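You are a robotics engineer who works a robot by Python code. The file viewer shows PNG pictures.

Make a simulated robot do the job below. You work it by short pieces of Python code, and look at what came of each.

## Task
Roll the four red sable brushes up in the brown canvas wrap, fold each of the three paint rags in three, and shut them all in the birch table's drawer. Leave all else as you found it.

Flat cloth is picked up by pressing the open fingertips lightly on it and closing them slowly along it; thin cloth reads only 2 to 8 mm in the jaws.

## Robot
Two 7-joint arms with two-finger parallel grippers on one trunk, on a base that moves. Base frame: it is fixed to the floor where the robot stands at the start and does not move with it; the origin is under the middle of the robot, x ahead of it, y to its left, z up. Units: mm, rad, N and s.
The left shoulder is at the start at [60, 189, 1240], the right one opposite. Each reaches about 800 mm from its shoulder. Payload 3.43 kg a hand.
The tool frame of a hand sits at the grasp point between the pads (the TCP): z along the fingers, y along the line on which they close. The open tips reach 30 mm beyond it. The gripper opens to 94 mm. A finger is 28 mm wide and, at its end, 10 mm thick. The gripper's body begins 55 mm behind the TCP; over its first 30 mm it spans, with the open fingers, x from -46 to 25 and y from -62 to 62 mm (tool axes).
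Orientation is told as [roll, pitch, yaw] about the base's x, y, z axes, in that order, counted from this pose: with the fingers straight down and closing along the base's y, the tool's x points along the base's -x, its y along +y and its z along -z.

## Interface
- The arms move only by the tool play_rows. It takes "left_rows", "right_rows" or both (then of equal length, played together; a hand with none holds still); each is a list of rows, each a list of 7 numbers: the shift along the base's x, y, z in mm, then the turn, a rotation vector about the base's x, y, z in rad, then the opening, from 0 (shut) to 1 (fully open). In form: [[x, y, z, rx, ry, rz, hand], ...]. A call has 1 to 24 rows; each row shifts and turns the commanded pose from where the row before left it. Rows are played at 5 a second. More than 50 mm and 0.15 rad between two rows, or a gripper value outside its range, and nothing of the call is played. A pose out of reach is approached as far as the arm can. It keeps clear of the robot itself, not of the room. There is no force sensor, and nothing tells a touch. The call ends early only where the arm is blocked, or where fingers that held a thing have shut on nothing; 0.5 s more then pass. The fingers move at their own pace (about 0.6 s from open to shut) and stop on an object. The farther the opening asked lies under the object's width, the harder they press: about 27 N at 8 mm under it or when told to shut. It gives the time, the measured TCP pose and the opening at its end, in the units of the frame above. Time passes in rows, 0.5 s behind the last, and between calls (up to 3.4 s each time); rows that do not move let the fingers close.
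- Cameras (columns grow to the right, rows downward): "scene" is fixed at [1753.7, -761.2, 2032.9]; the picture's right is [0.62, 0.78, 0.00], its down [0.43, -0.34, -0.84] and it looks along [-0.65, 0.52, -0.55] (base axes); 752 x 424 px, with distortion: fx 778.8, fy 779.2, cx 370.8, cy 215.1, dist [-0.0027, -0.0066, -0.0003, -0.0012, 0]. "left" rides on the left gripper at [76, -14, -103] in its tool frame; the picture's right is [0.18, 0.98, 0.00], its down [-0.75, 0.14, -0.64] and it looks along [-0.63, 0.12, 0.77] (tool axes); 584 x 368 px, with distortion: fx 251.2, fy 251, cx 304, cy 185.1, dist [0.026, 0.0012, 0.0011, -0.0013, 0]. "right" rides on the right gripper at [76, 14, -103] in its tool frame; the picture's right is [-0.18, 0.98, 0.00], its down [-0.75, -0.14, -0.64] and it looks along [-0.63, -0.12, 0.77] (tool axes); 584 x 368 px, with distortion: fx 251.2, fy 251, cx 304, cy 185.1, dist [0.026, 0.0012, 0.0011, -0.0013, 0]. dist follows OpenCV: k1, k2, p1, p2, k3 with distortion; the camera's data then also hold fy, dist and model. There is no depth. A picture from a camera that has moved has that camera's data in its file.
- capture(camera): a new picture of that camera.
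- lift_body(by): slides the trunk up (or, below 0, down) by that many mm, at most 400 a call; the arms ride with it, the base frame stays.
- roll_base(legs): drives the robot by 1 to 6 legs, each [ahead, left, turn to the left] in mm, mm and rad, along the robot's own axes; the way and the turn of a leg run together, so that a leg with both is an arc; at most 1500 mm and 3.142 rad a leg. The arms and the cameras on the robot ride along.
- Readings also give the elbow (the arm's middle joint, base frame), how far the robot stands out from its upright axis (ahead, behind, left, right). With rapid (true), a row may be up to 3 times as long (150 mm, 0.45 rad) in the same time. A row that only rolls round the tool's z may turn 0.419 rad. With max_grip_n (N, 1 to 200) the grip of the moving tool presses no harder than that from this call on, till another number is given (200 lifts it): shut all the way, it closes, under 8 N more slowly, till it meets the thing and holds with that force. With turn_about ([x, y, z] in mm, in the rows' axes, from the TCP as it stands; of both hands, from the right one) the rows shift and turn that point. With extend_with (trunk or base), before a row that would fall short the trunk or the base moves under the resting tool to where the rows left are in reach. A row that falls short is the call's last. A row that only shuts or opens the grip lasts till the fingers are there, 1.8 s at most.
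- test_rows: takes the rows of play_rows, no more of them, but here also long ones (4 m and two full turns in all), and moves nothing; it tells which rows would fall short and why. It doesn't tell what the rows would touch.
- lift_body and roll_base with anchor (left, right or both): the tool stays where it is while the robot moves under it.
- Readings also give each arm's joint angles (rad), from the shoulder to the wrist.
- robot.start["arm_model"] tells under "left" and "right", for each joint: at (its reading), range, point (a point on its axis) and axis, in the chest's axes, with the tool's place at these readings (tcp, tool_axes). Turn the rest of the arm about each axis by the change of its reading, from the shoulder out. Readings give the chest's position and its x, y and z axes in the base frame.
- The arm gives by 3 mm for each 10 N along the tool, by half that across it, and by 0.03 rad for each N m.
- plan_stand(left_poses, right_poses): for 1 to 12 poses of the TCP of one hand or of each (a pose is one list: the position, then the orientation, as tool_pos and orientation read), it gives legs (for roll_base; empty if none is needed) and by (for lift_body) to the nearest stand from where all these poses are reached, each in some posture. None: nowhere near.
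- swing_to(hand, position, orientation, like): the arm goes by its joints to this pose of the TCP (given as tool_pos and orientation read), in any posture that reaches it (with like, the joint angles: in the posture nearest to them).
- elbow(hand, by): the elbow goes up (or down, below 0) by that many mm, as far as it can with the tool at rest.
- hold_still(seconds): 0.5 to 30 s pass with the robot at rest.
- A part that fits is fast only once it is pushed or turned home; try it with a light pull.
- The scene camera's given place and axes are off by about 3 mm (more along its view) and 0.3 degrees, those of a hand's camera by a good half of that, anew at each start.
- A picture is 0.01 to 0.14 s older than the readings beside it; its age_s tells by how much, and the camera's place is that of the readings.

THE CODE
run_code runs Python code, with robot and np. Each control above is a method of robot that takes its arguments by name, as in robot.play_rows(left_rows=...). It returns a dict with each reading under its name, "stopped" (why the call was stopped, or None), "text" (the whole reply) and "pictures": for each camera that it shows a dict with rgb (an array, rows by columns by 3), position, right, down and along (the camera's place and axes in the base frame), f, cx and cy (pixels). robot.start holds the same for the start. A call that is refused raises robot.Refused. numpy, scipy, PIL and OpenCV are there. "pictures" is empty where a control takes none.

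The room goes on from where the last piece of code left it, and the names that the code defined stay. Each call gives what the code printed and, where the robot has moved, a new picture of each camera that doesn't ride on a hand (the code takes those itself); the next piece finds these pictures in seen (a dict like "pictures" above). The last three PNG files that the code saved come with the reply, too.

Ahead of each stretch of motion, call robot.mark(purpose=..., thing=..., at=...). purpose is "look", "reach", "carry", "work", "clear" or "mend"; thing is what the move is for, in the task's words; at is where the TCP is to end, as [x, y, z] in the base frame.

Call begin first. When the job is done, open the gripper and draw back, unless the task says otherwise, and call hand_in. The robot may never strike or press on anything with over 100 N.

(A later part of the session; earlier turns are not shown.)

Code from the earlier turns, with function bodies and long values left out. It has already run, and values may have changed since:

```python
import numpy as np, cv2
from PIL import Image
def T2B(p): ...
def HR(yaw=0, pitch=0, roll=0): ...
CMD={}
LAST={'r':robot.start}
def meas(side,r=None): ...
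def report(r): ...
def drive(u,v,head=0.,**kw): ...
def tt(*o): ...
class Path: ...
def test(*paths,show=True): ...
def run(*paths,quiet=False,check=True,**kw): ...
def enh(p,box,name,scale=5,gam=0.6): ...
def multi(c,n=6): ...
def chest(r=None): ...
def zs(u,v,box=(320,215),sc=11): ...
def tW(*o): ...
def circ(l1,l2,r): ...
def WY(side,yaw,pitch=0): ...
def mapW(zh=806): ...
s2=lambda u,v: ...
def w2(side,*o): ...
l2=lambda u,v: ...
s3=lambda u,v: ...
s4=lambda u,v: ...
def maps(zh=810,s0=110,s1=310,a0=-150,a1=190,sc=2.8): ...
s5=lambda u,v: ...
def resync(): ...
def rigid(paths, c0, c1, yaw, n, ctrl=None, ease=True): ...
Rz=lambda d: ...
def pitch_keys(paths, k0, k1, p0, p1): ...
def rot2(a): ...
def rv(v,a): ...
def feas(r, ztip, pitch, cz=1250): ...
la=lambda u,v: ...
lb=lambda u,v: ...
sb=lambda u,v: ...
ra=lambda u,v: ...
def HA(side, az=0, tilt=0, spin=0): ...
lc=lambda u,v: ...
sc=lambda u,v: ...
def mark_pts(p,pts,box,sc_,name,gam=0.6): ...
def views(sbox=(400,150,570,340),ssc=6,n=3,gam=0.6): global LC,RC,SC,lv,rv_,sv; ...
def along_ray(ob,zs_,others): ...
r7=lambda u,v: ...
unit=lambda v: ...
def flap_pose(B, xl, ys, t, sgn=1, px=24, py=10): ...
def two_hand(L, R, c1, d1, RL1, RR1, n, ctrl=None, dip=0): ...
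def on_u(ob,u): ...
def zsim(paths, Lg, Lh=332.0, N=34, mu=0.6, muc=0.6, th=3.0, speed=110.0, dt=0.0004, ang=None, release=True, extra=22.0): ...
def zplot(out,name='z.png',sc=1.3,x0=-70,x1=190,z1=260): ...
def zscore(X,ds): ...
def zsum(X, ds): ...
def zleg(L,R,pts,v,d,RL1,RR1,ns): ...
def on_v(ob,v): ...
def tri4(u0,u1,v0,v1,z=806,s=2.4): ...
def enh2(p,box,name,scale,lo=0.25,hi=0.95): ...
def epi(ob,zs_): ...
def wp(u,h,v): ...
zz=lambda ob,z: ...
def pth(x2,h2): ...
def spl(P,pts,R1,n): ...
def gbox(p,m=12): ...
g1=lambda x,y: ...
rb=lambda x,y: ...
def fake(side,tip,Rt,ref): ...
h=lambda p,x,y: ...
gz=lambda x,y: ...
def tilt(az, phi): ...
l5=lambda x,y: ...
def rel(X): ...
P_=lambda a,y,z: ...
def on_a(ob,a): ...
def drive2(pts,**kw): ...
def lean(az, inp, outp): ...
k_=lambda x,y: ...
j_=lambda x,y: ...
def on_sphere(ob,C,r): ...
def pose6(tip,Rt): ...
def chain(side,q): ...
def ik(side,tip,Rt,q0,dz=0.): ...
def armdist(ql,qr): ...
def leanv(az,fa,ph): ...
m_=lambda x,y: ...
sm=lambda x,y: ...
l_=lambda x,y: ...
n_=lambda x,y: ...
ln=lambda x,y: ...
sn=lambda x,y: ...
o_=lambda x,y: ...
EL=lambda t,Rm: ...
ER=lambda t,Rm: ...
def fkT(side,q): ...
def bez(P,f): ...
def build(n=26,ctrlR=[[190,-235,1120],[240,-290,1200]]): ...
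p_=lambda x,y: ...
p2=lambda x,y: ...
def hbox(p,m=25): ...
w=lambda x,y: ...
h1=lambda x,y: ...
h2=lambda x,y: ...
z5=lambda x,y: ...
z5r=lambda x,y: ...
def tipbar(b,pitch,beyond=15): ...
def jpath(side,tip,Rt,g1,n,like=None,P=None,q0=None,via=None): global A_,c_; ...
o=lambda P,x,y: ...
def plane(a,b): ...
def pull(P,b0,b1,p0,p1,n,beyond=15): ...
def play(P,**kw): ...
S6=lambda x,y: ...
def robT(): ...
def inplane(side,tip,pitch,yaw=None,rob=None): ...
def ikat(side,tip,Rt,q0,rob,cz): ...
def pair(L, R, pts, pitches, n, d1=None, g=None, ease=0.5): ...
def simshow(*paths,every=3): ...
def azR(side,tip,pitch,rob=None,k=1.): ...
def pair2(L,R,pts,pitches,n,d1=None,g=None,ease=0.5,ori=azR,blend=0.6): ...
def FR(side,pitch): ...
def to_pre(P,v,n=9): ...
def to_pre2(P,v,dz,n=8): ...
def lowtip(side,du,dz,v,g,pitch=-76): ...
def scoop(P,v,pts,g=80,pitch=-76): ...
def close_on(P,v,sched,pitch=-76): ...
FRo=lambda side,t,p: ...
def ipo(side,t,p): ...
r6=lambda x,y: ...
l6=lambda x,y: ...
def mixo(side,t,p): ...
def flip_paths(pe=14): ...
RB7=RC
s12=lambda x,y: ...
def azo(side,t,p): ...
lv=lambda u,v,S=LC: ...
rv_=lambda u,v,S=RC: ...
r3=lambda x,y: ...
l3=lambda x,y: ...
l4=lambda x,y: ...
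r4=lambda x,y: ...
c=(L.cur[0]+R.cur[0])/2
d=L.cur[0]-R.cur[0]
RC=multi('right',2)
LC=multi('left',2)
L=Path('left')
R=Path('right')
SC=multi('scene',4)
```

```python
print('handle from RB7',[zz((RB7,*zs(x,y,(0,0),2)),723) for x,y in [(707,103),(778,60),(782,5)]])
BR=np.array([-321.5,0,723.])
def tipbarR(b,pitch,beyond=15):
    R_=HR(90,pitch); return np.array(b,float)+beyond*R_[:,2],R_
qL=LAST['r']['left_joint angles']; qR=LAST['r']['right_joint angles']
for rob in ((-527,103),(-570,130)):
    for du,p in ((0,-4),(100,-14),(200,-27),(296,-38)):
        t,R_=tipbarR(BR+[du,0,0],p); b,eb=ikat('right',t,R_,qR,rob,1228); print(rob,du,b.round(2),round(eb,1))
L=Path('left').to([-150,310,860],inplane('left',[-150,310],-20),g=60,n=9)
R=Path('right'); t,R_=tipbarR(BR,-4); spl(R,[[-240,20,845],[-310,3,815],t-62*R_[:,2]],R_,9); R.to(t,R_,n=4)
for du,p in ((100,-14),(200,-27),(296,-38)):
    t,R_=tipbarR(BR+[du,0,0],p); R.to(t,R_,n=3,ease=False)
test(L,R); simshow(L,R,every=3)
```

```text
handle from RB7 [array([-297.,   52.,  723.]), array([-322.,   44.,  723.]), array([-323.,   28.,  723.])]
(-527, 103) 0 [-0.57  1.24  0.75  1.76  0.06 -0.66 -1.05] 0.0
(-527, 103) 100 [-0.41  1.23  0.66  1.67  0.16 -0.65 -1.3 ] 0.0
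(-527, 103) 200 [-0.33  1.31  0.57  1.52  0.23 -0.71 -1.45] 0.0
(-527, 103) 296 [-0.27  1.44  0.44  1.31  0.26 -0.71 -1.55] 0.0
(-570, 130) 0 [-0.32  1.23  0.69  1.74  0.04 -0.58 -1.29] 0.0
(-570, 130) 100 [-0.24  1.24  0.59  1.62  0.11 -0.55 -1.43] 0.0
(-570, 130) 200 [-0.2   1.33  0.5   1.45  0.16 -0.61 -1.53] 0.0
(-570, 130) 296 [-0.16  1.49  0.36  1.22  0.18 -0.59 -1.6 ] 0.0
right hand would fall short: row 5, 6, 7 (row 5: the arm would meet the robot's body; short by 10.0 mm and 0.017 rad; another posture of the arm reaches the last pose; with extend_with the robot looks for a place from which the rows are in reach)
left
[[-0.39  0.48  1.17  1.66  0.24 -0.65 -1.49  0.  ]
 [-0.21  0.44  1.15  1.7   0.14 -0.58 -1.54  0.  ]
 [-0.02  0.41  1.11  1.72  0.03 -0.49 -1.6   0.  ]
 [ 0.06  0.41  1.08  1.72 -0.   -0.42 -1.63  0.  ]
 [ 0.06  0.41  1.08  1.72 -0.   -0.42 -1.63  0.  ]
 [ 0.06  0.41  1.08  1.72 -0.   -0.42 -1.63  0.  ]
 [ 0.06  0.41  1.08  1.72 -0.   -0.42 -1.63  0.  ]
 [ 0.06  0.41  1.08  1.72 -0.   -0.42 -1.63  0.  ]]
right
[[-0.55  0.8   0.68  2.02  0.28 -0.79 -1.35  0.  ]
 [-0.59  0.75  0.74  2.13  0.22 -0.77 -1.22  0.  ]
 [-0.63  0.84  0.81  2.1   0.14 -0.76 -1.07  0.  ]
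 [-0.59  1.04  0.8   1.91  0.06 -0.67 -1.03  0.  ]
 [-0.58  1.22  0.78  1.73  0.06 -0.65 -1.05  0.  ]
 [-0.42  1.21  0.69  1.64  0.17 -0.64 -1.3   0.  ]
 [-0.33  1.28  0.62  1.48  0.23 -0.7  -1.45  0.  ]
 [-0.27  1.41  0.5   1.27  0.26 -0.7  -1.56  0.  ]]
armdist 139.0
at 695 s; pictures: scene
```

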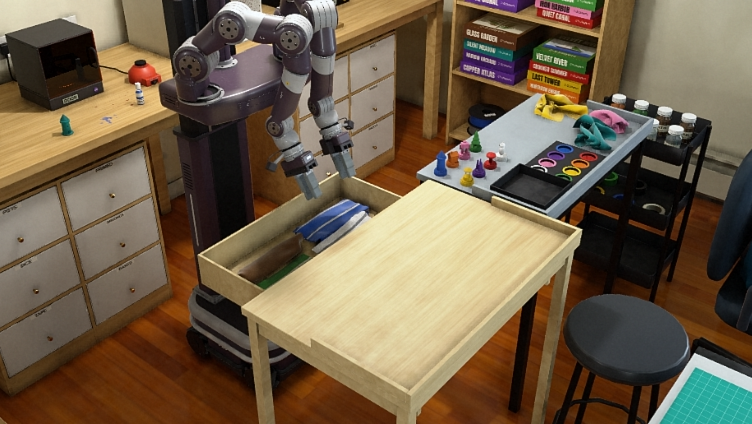

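```python
t,R_=tipbarR(BR,-5)
robot.mark(purpose='reach',thing="drawer handle",at=T2B(t-30*R_[:,2]).tolist())
drive(-580,110); resync(); c_,A_=chest()
L=Path('left').to([-205,310,862],inplane('left',[-205,310],-18),g=60,n=8)
R=Path('right'); spl(R,[[-275,22,835],[-318,4,808],t-66*R_[:,2]],R_,8)
R.k=[(p,Rm,20) for p,Rm,g in R.k]
for k in R.k: print(k[0].round(0))
simshow(L,R,every=4)
if test(L,R):
    try: run(L,R)
    except RuntimeError as e: print(e)
    RC=multi('right',2); RH1=RC; enh(RC,(0,0,584,260),'r.png',2,gam=0.6)
```

```text
left tip [-213.42  198.86  841.86] err [0. 0. 0.] 0.0deg gap 25.7 q [-0.44, 0.48, 1.18, 1.66, 0.27, -0.67, -1.47]
right tip [-219.17   50.    840.76] err [0. 0. 0.] 0.0deg gap 21.1 q [-0.55, 0.82, 0.68, 1.98, 0.29, -0.82, -1.38]
t 697.0 stopped None chest z 1228.3
robot T [-584.93  109.92    0.  ] -0.003
[-234.   42.  841.]
[-251.   33.  840.]
[-269.   24.  836.]
[-288.   17.  831.]
[-304.   10.  822.]
[-317.    5.  810.]
[-324.    1.  794.]
[-326.    0.  774.]
left
[[-0.19  0.43  1.13  1.71  0.11 -0.54 -1.54  0.  ]
 [ 0.03  0.4   1.06  1.72 -0.   -0.36 -1.6   0.  ]]
right
[[-0.5   0.8   0.71  2.07  0.19 -0.72 -1.28  0.  ]
 [-0.42  0.98  0.71  1.93  0.07 -0.56 -1.21  0.  ]]
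armdist 143.0
every row is in reach
left tip [-204.44  310.3   862.87] err [0.56 0.3  0.87] 0.3deg gap 59.8 q [0.03, 0.4, 1.05, 1.74, -0.01, -0.37, -1.6]
right tip [-325.55   -0.5   774.32] err [ 0.39 -0.5   0.52] 0.2deg gap 21.1 q [-0.41, 0.97, 0.72, 1.93, 0.07, -0.57, -1.22]
t 699.0 stopped None chest z 1228.5
at 699 s; pictures: scene, r.png
```

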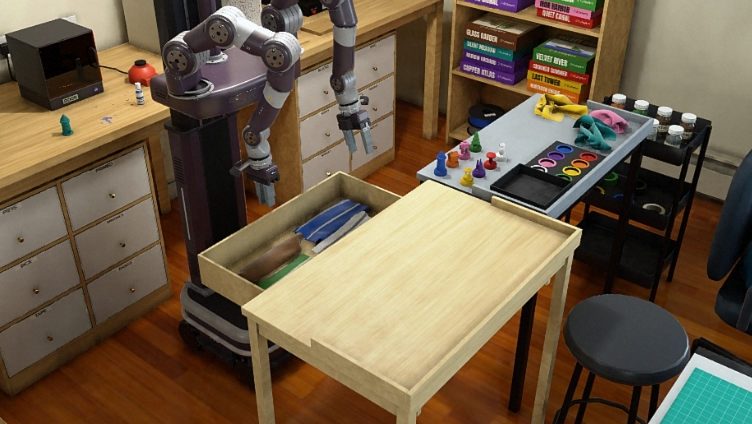

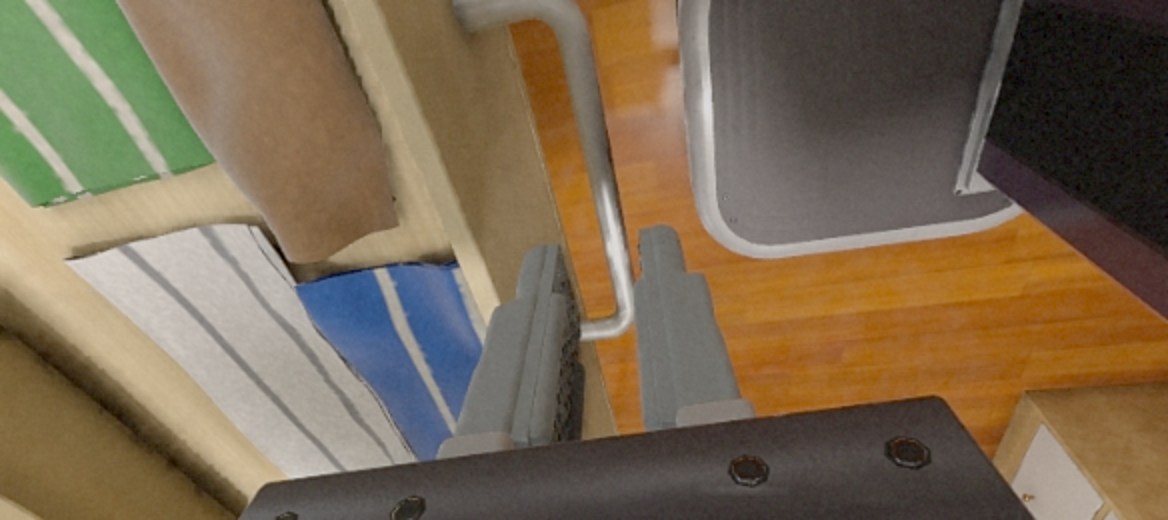

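```python
rh=lambda x,y:(RH1,*zs(x,y,(0,0),2))
for z in (720,724,728): print(z,[zz(rh(*p),z) for p in [(580,60),(608,205),(625,295)]],'root',zz(rh(458,12),z))
print('front outer top',zz(rh(378,5),773),zz(rh(498,300),773),'bottom',zz(rh(510,30),672),zz(rh(560,240),672))
print('bend tri',tt(rh(622,326),(RB7,*zs(768,92,(0,0),2))))
```

```text
720 [array([-321.,  -49.,  720.]), array([-321.,   -1.,  720.]), array([-321.,   40.,  720.])] root [-287.  -67.  720.]
724 [array([-322.,  -49.,  724.]), array([-322.,   -2.,  724.]), array([-322.,   37.,  724.])] root [-288.  -67.  724.]
728 [array([-322.,  -50.,  728.]), array([-323.,   -4.,  728.]), array([-322.,   35.,  728.])] root [-289.  -67.  728.]
front outer top [-288.  -73.  773.] [-289.    4.  773.] bottom [-288.  -56.  672.] [-286.   33.  672.]
bend tri (array([-318.13,   52.52,  725.06]), [0.1, 0.1])
at 699 s; pictures: none, as the robot has not moved
```

```python
BR=np.array([-321.5,-3,724.])
t,R_=tipbarR(BR,-5,16)
R=Path('right').to(t-[0,0,1],R_,n=4).grip(0,1)
try: run(R,max_grip_n=200)
except RuntimeError as e: print(e)
t0R=meas('right')[0]-16*meas('right')[1][:,2]; print('bar held at',t0R)
def push(P,x0,x1,p0,p1,n):
    for i in range(1,n+1):
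        f=i/n; f=0.35*f+0.65*(3*f*f-2*f**3); t,R_=tipbarR(BR+[x0+(x1-x0)*f,0,0],p0+(p1-p0)*f,16); P.k.append((t-[0,0,1],R_,0))
    return P
if 7<LAST['r']['right_finger_gap']<13:
    t,R_=tipbarR(BR+[296,0,0],-39,16)
    robot.mark(purpose='work',thing="birch table's drawer",at=T2B(t-30*R_[:,2]).tolist())
    R=push(Path('right'),0,290,-5,-40,17)
    if test(R):
        r=play(R); report(r)
        print('bar now',meas('right')[0]-16*meas('right')[1][:,2])
RC=multi('right',2); RH2=RC; enh(RC,(0,0,584,260),'r.png',2,gam=0.6)
```

```text
left tip [-205.18  310.21  862.87] err [-0.18  0.21  0.87] 0.2deg gap 59.8 q [0.03, 0.4, 1.06, 1.74, -0.0, -0.37, -1.6]
right tip [-318.89   -2.71  708.22] err [1.21 0.29 1.16] 0.8deg gap 9.8 q [-0.39, 1.2, 0.71, 1.7, 0.07, -0.55, -1.25]
t 700.7 stopped None chest z 1228.5
bar held at [-320.32   -2.73  724.16]
every row is in reach
left tip [-205.77  311.42  863.39] err [-0.77  1.42  1.39] 0.3deg gap 59.8 q [0.03, 0.4, 1.06, 1.74, -0.0, -0.37, -1.6]
right tip [-29.51  -0.08 709.7 ] err [-8.29  2.92 -1.05] 1.5deg gap 9.8 q [-0.21, 1.46, 0.45, 1.15, 0.23, -0.59, -1.6]
t 704.5 stopped None chest z 1228.1
bar now [-39.52  -0.18 722.18]
at 705 s; pictures: scene, r.png
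```

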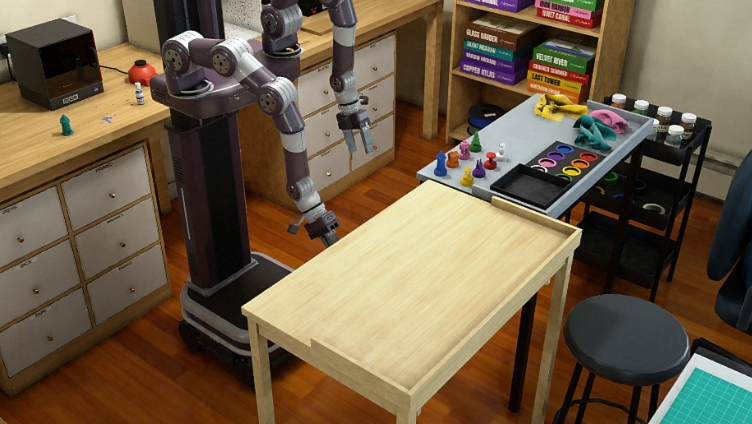

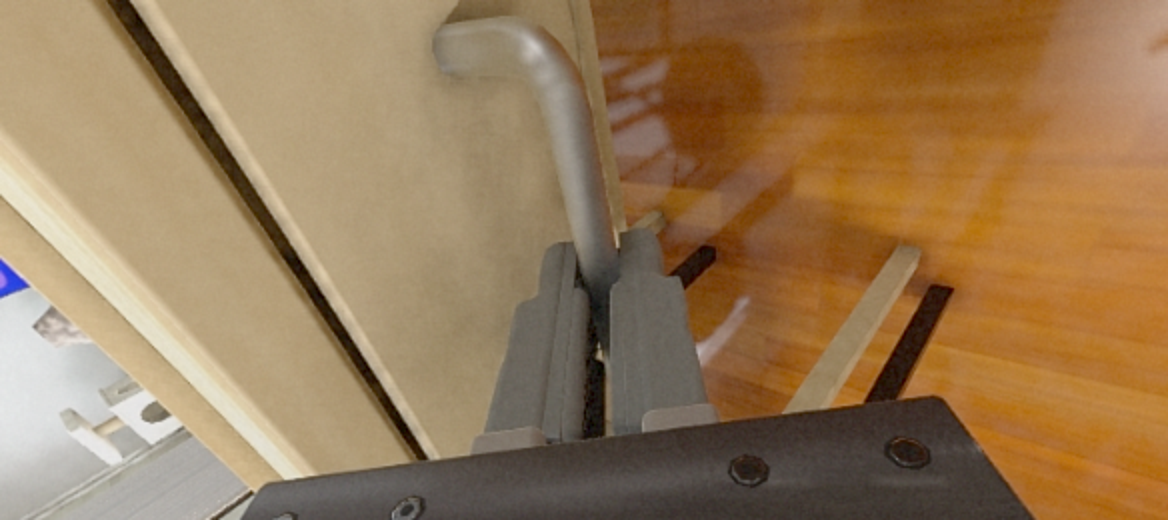

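```python
x=290
for x1,n in ((305,2),(310,1),(315,1)):
    R=push(Path('right'),x,x1,-40,-40,n); r=play(R); x=x1
    e=meas('right')[0]-CMD['right'][0]; b=meas('right')[0]-16*meas('right')[1][:,2]; print(x1,e.round(1),b.round(1),r['stopped'])
    if e[0]<-11.5 or r['stopped']: break
RC=multi('right',2); RH3=RC; enh(RC,(0,0,584,260),'r.png',2,gam=0.6)
```

```text
305 [-8.   3.3 -1.1] [-24.3   0.2 722.1] None
310 [-12.4   3.1  -1.2] [-23.6   0.  722. ] None
at 706 s; pictures: scene, r.png
```

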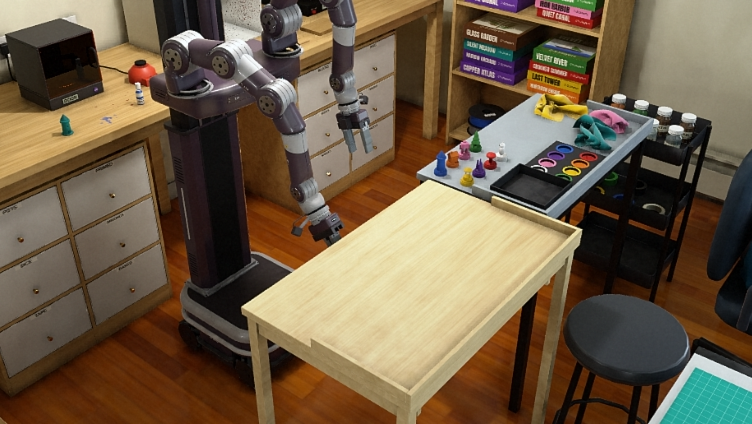

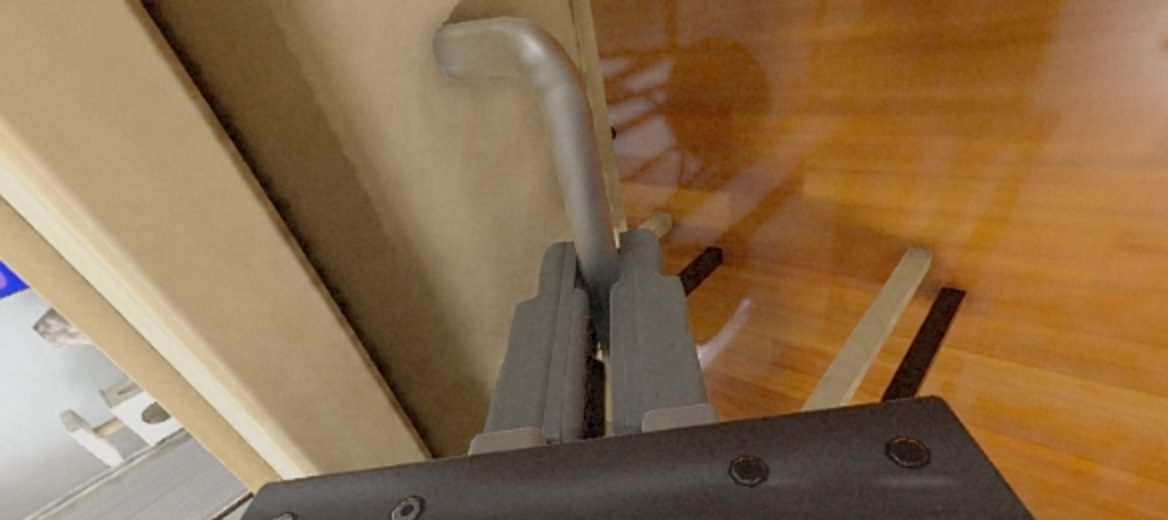

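```python
t,R_=tipbarR([-24,-0.5,722.3],-40,16)
robot.mark(purpose='clear',thing="drawer handle",at=T2B(np.array([-185,-50,860])).tolist())
R=Path('right').to(t-[0,0,1],R_,n=2).grip(22,1); r=play(R); report(r)
R=Path('right').by(-50*R_[:,2],n=3,ease=False).to([-170,-50,835],HR(90,-25),g=80,n=6)
try: run(R)
except RuntimeError as e: print(e)
SC=multi('scene',3); SF=SC; RC=multi('right',2); RF=RC; LC=multi('left',2); LF=LC
enh(RC,(0,0,584,368),'r.png',2,gam=0.6); enh(LC,(0,0,584,368),'l.png',2,gam=0.6); enh(SC,(220,80,660,424),'s.png',2,gam=0.8)
```

```text
left tip [-205.16  310.31  862.97] err [-0.16  0.31  0.97] 0.2deg gap 59.8 q [0.03, 0.39, 1.06, 1.74, -0.0, -0.37, -1.6]
right tip [-13.46  -0.41 709.64] err [0.25 0.09 0.59] 0.2deg gap 21.8 q [-0.21, 1.49, 0.43, 1.1, 0.24, -0.58, -1.62]
t 706.8 stopped None chest z 1228.2
left tip [-205.18  310.21  862.77] err [-0.18  0.21  0.77] 0.2deg gap 59.8 q [0.03, 0.39, 1.09, 1.71, -0.0, -0.36, -1.6]
right tip [-170.22  -49.78  836.52] err [-0.22  0.22  1.52] 0.2deg gap 79.7 q [-0.11, 0.83, 0.64, 1.9, 0.07, -0.66, -1.53]
t 709.1 stopped None chest z 1232.1
at 709 s; pictures: scene, r.png, l.png, s.png
```

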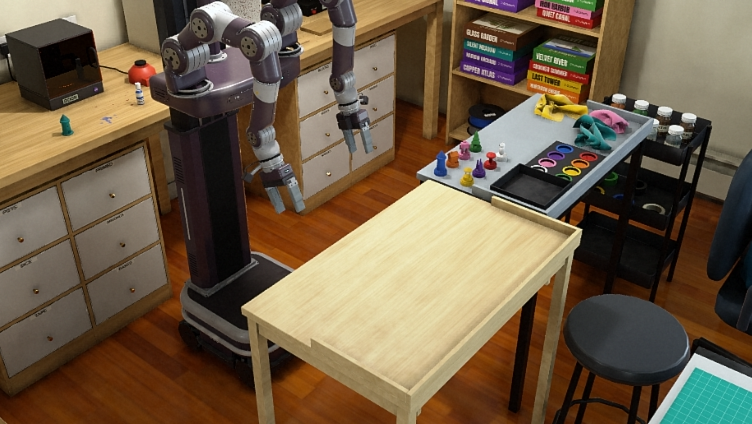

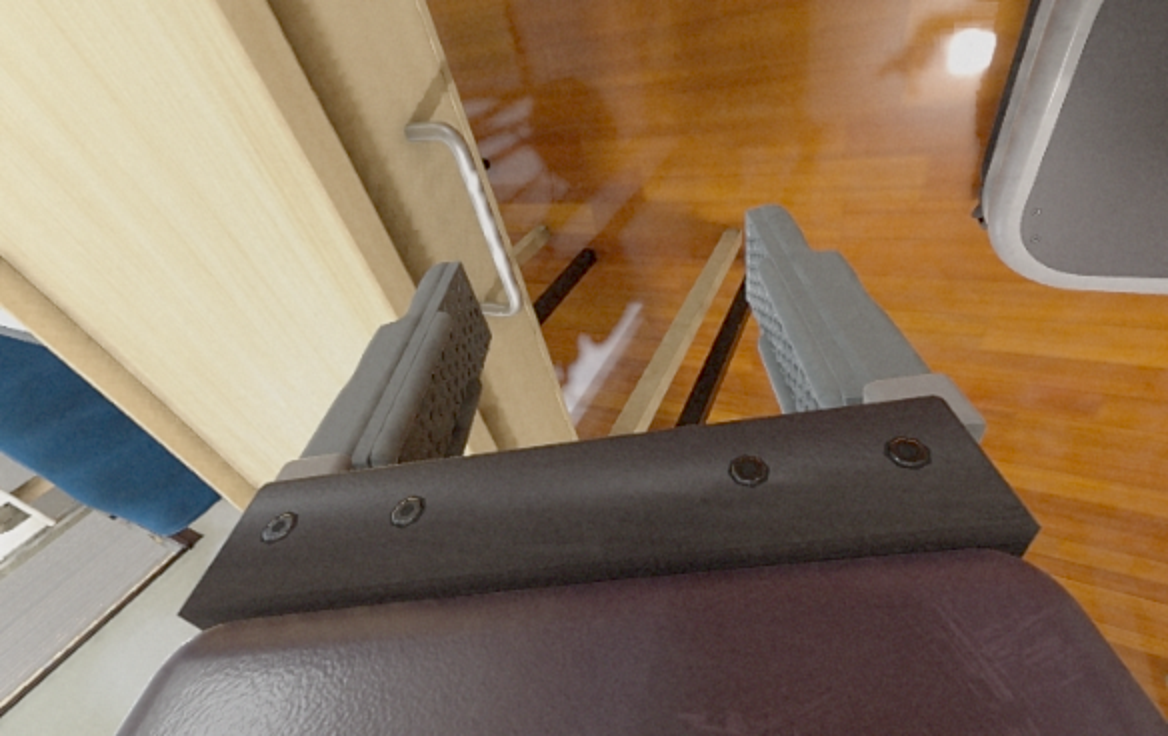

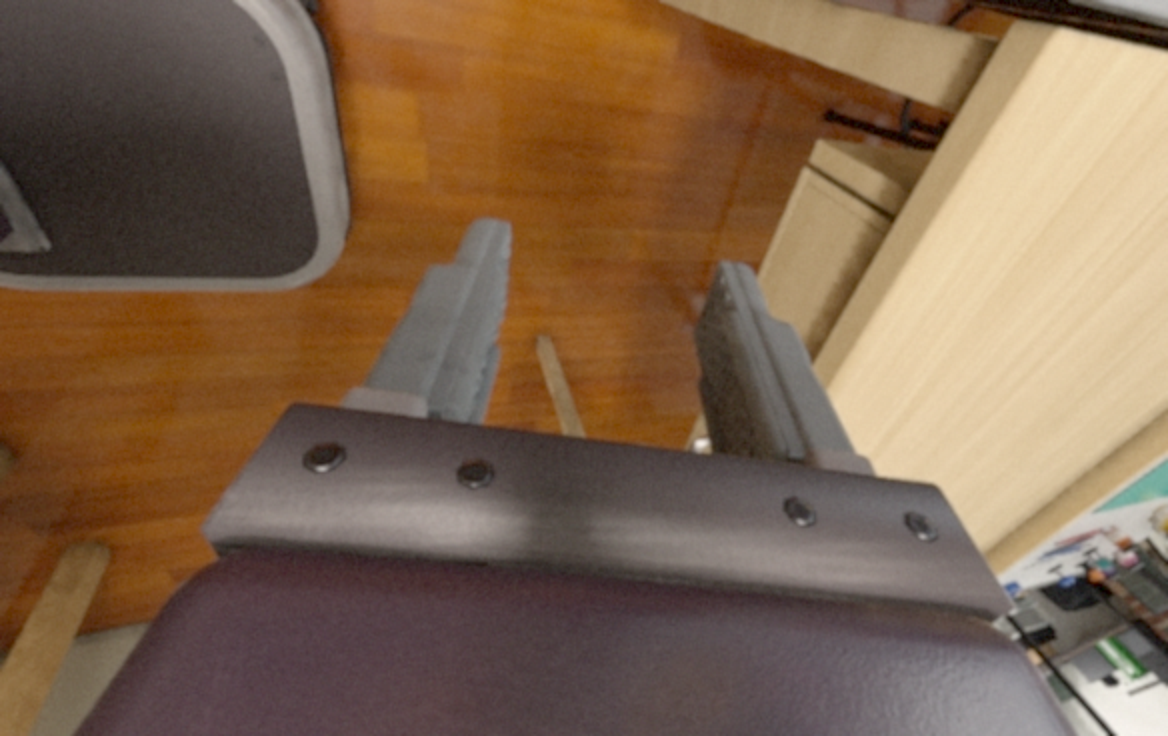

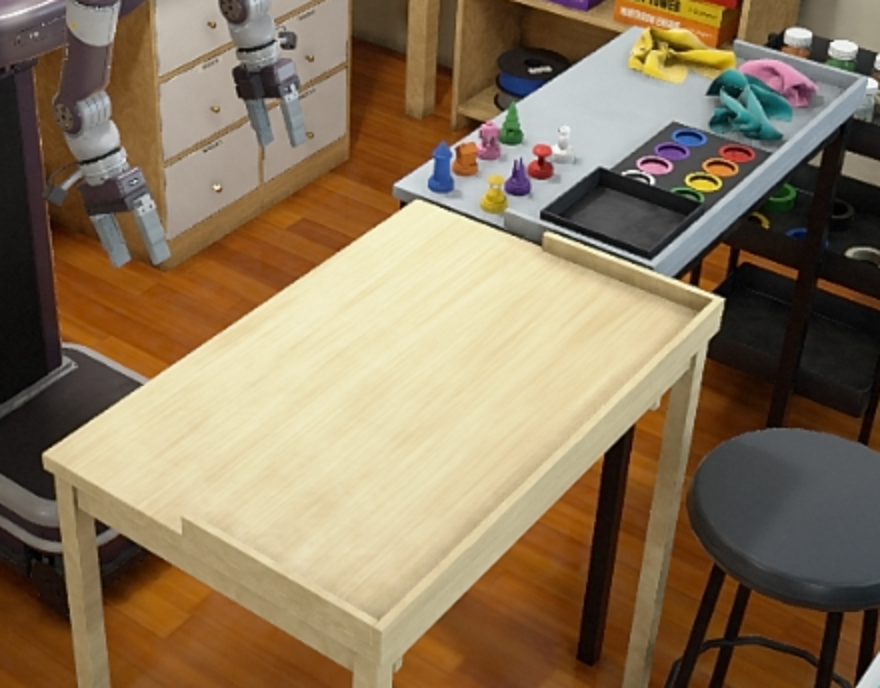

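```python
S0=robot.start['pictures']['scene']['rgb'].astype(float); S1=SF['rgb'].astype(float)
D=np.abs(cv2.GaussianBlur(S0,(0,0),1)-cv2.GaussianBlur(S1,(0,0),1)).max(2)
im=np.vstack([S0,np.repeat(np.clip(D*4,0,255)[...,None],3,2)]).astype(np.uint8)
Image.fromarray(im).resize((1128,1272)).save('d.png')
rf=lambda x,y:(RF,*zs(x,y,(0,0),2)); print('bar',zz(rf(470,175),723),zz(rf(505,270),723))
```

```text
bar [-26. -39. 723.] [-27.  23. 723.]
at 709 s; pictures: d.png
```

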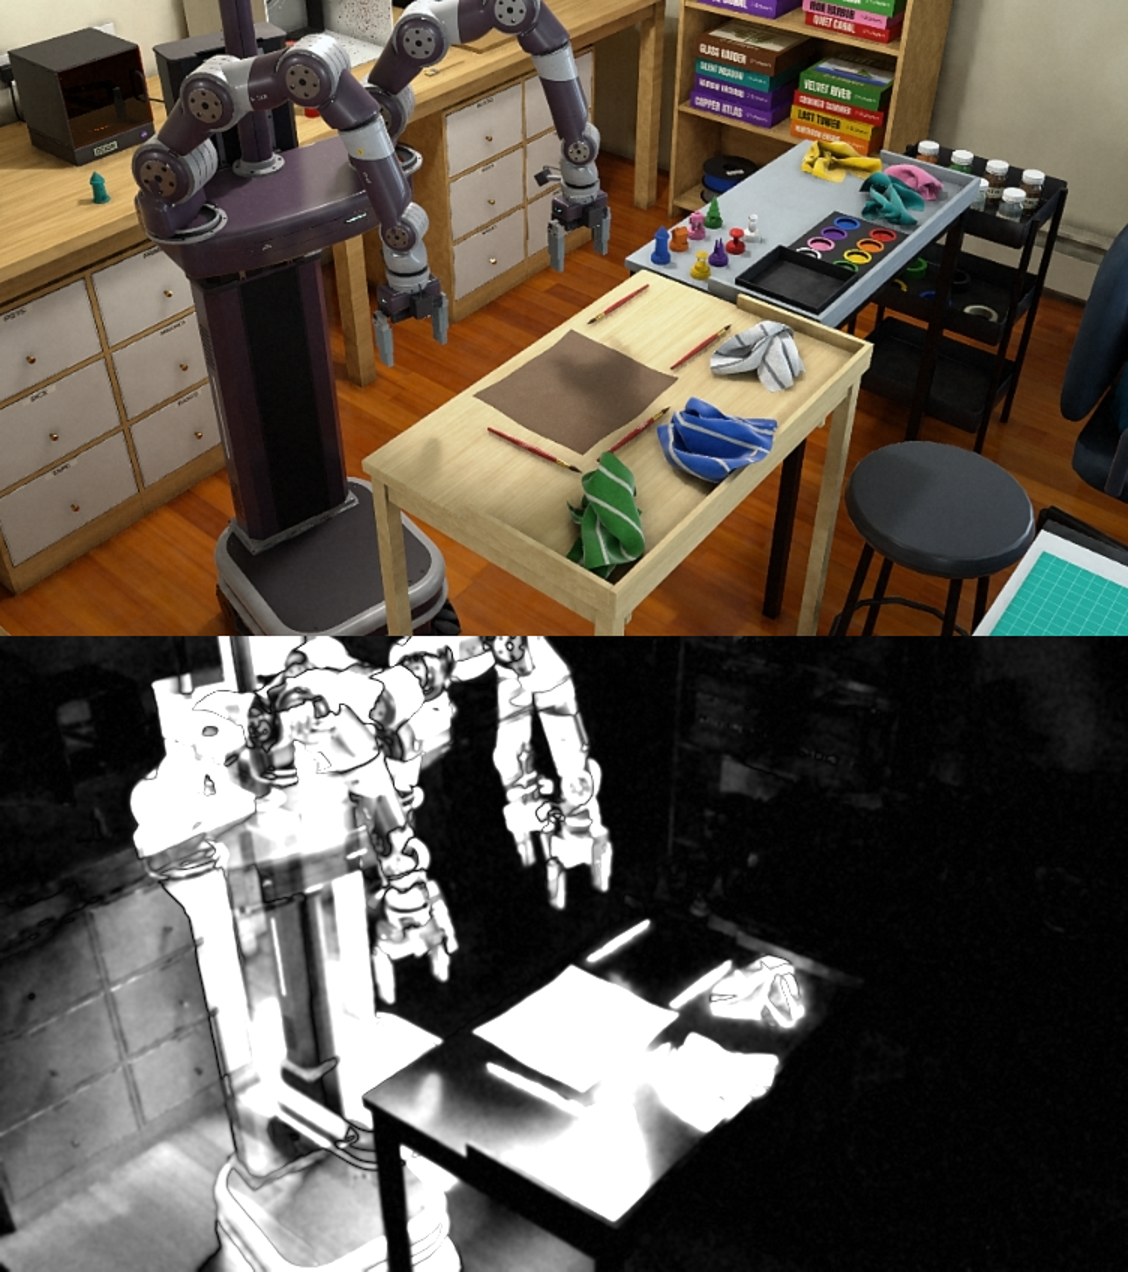

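Request:
hand_in()

```text
Handed in.
```

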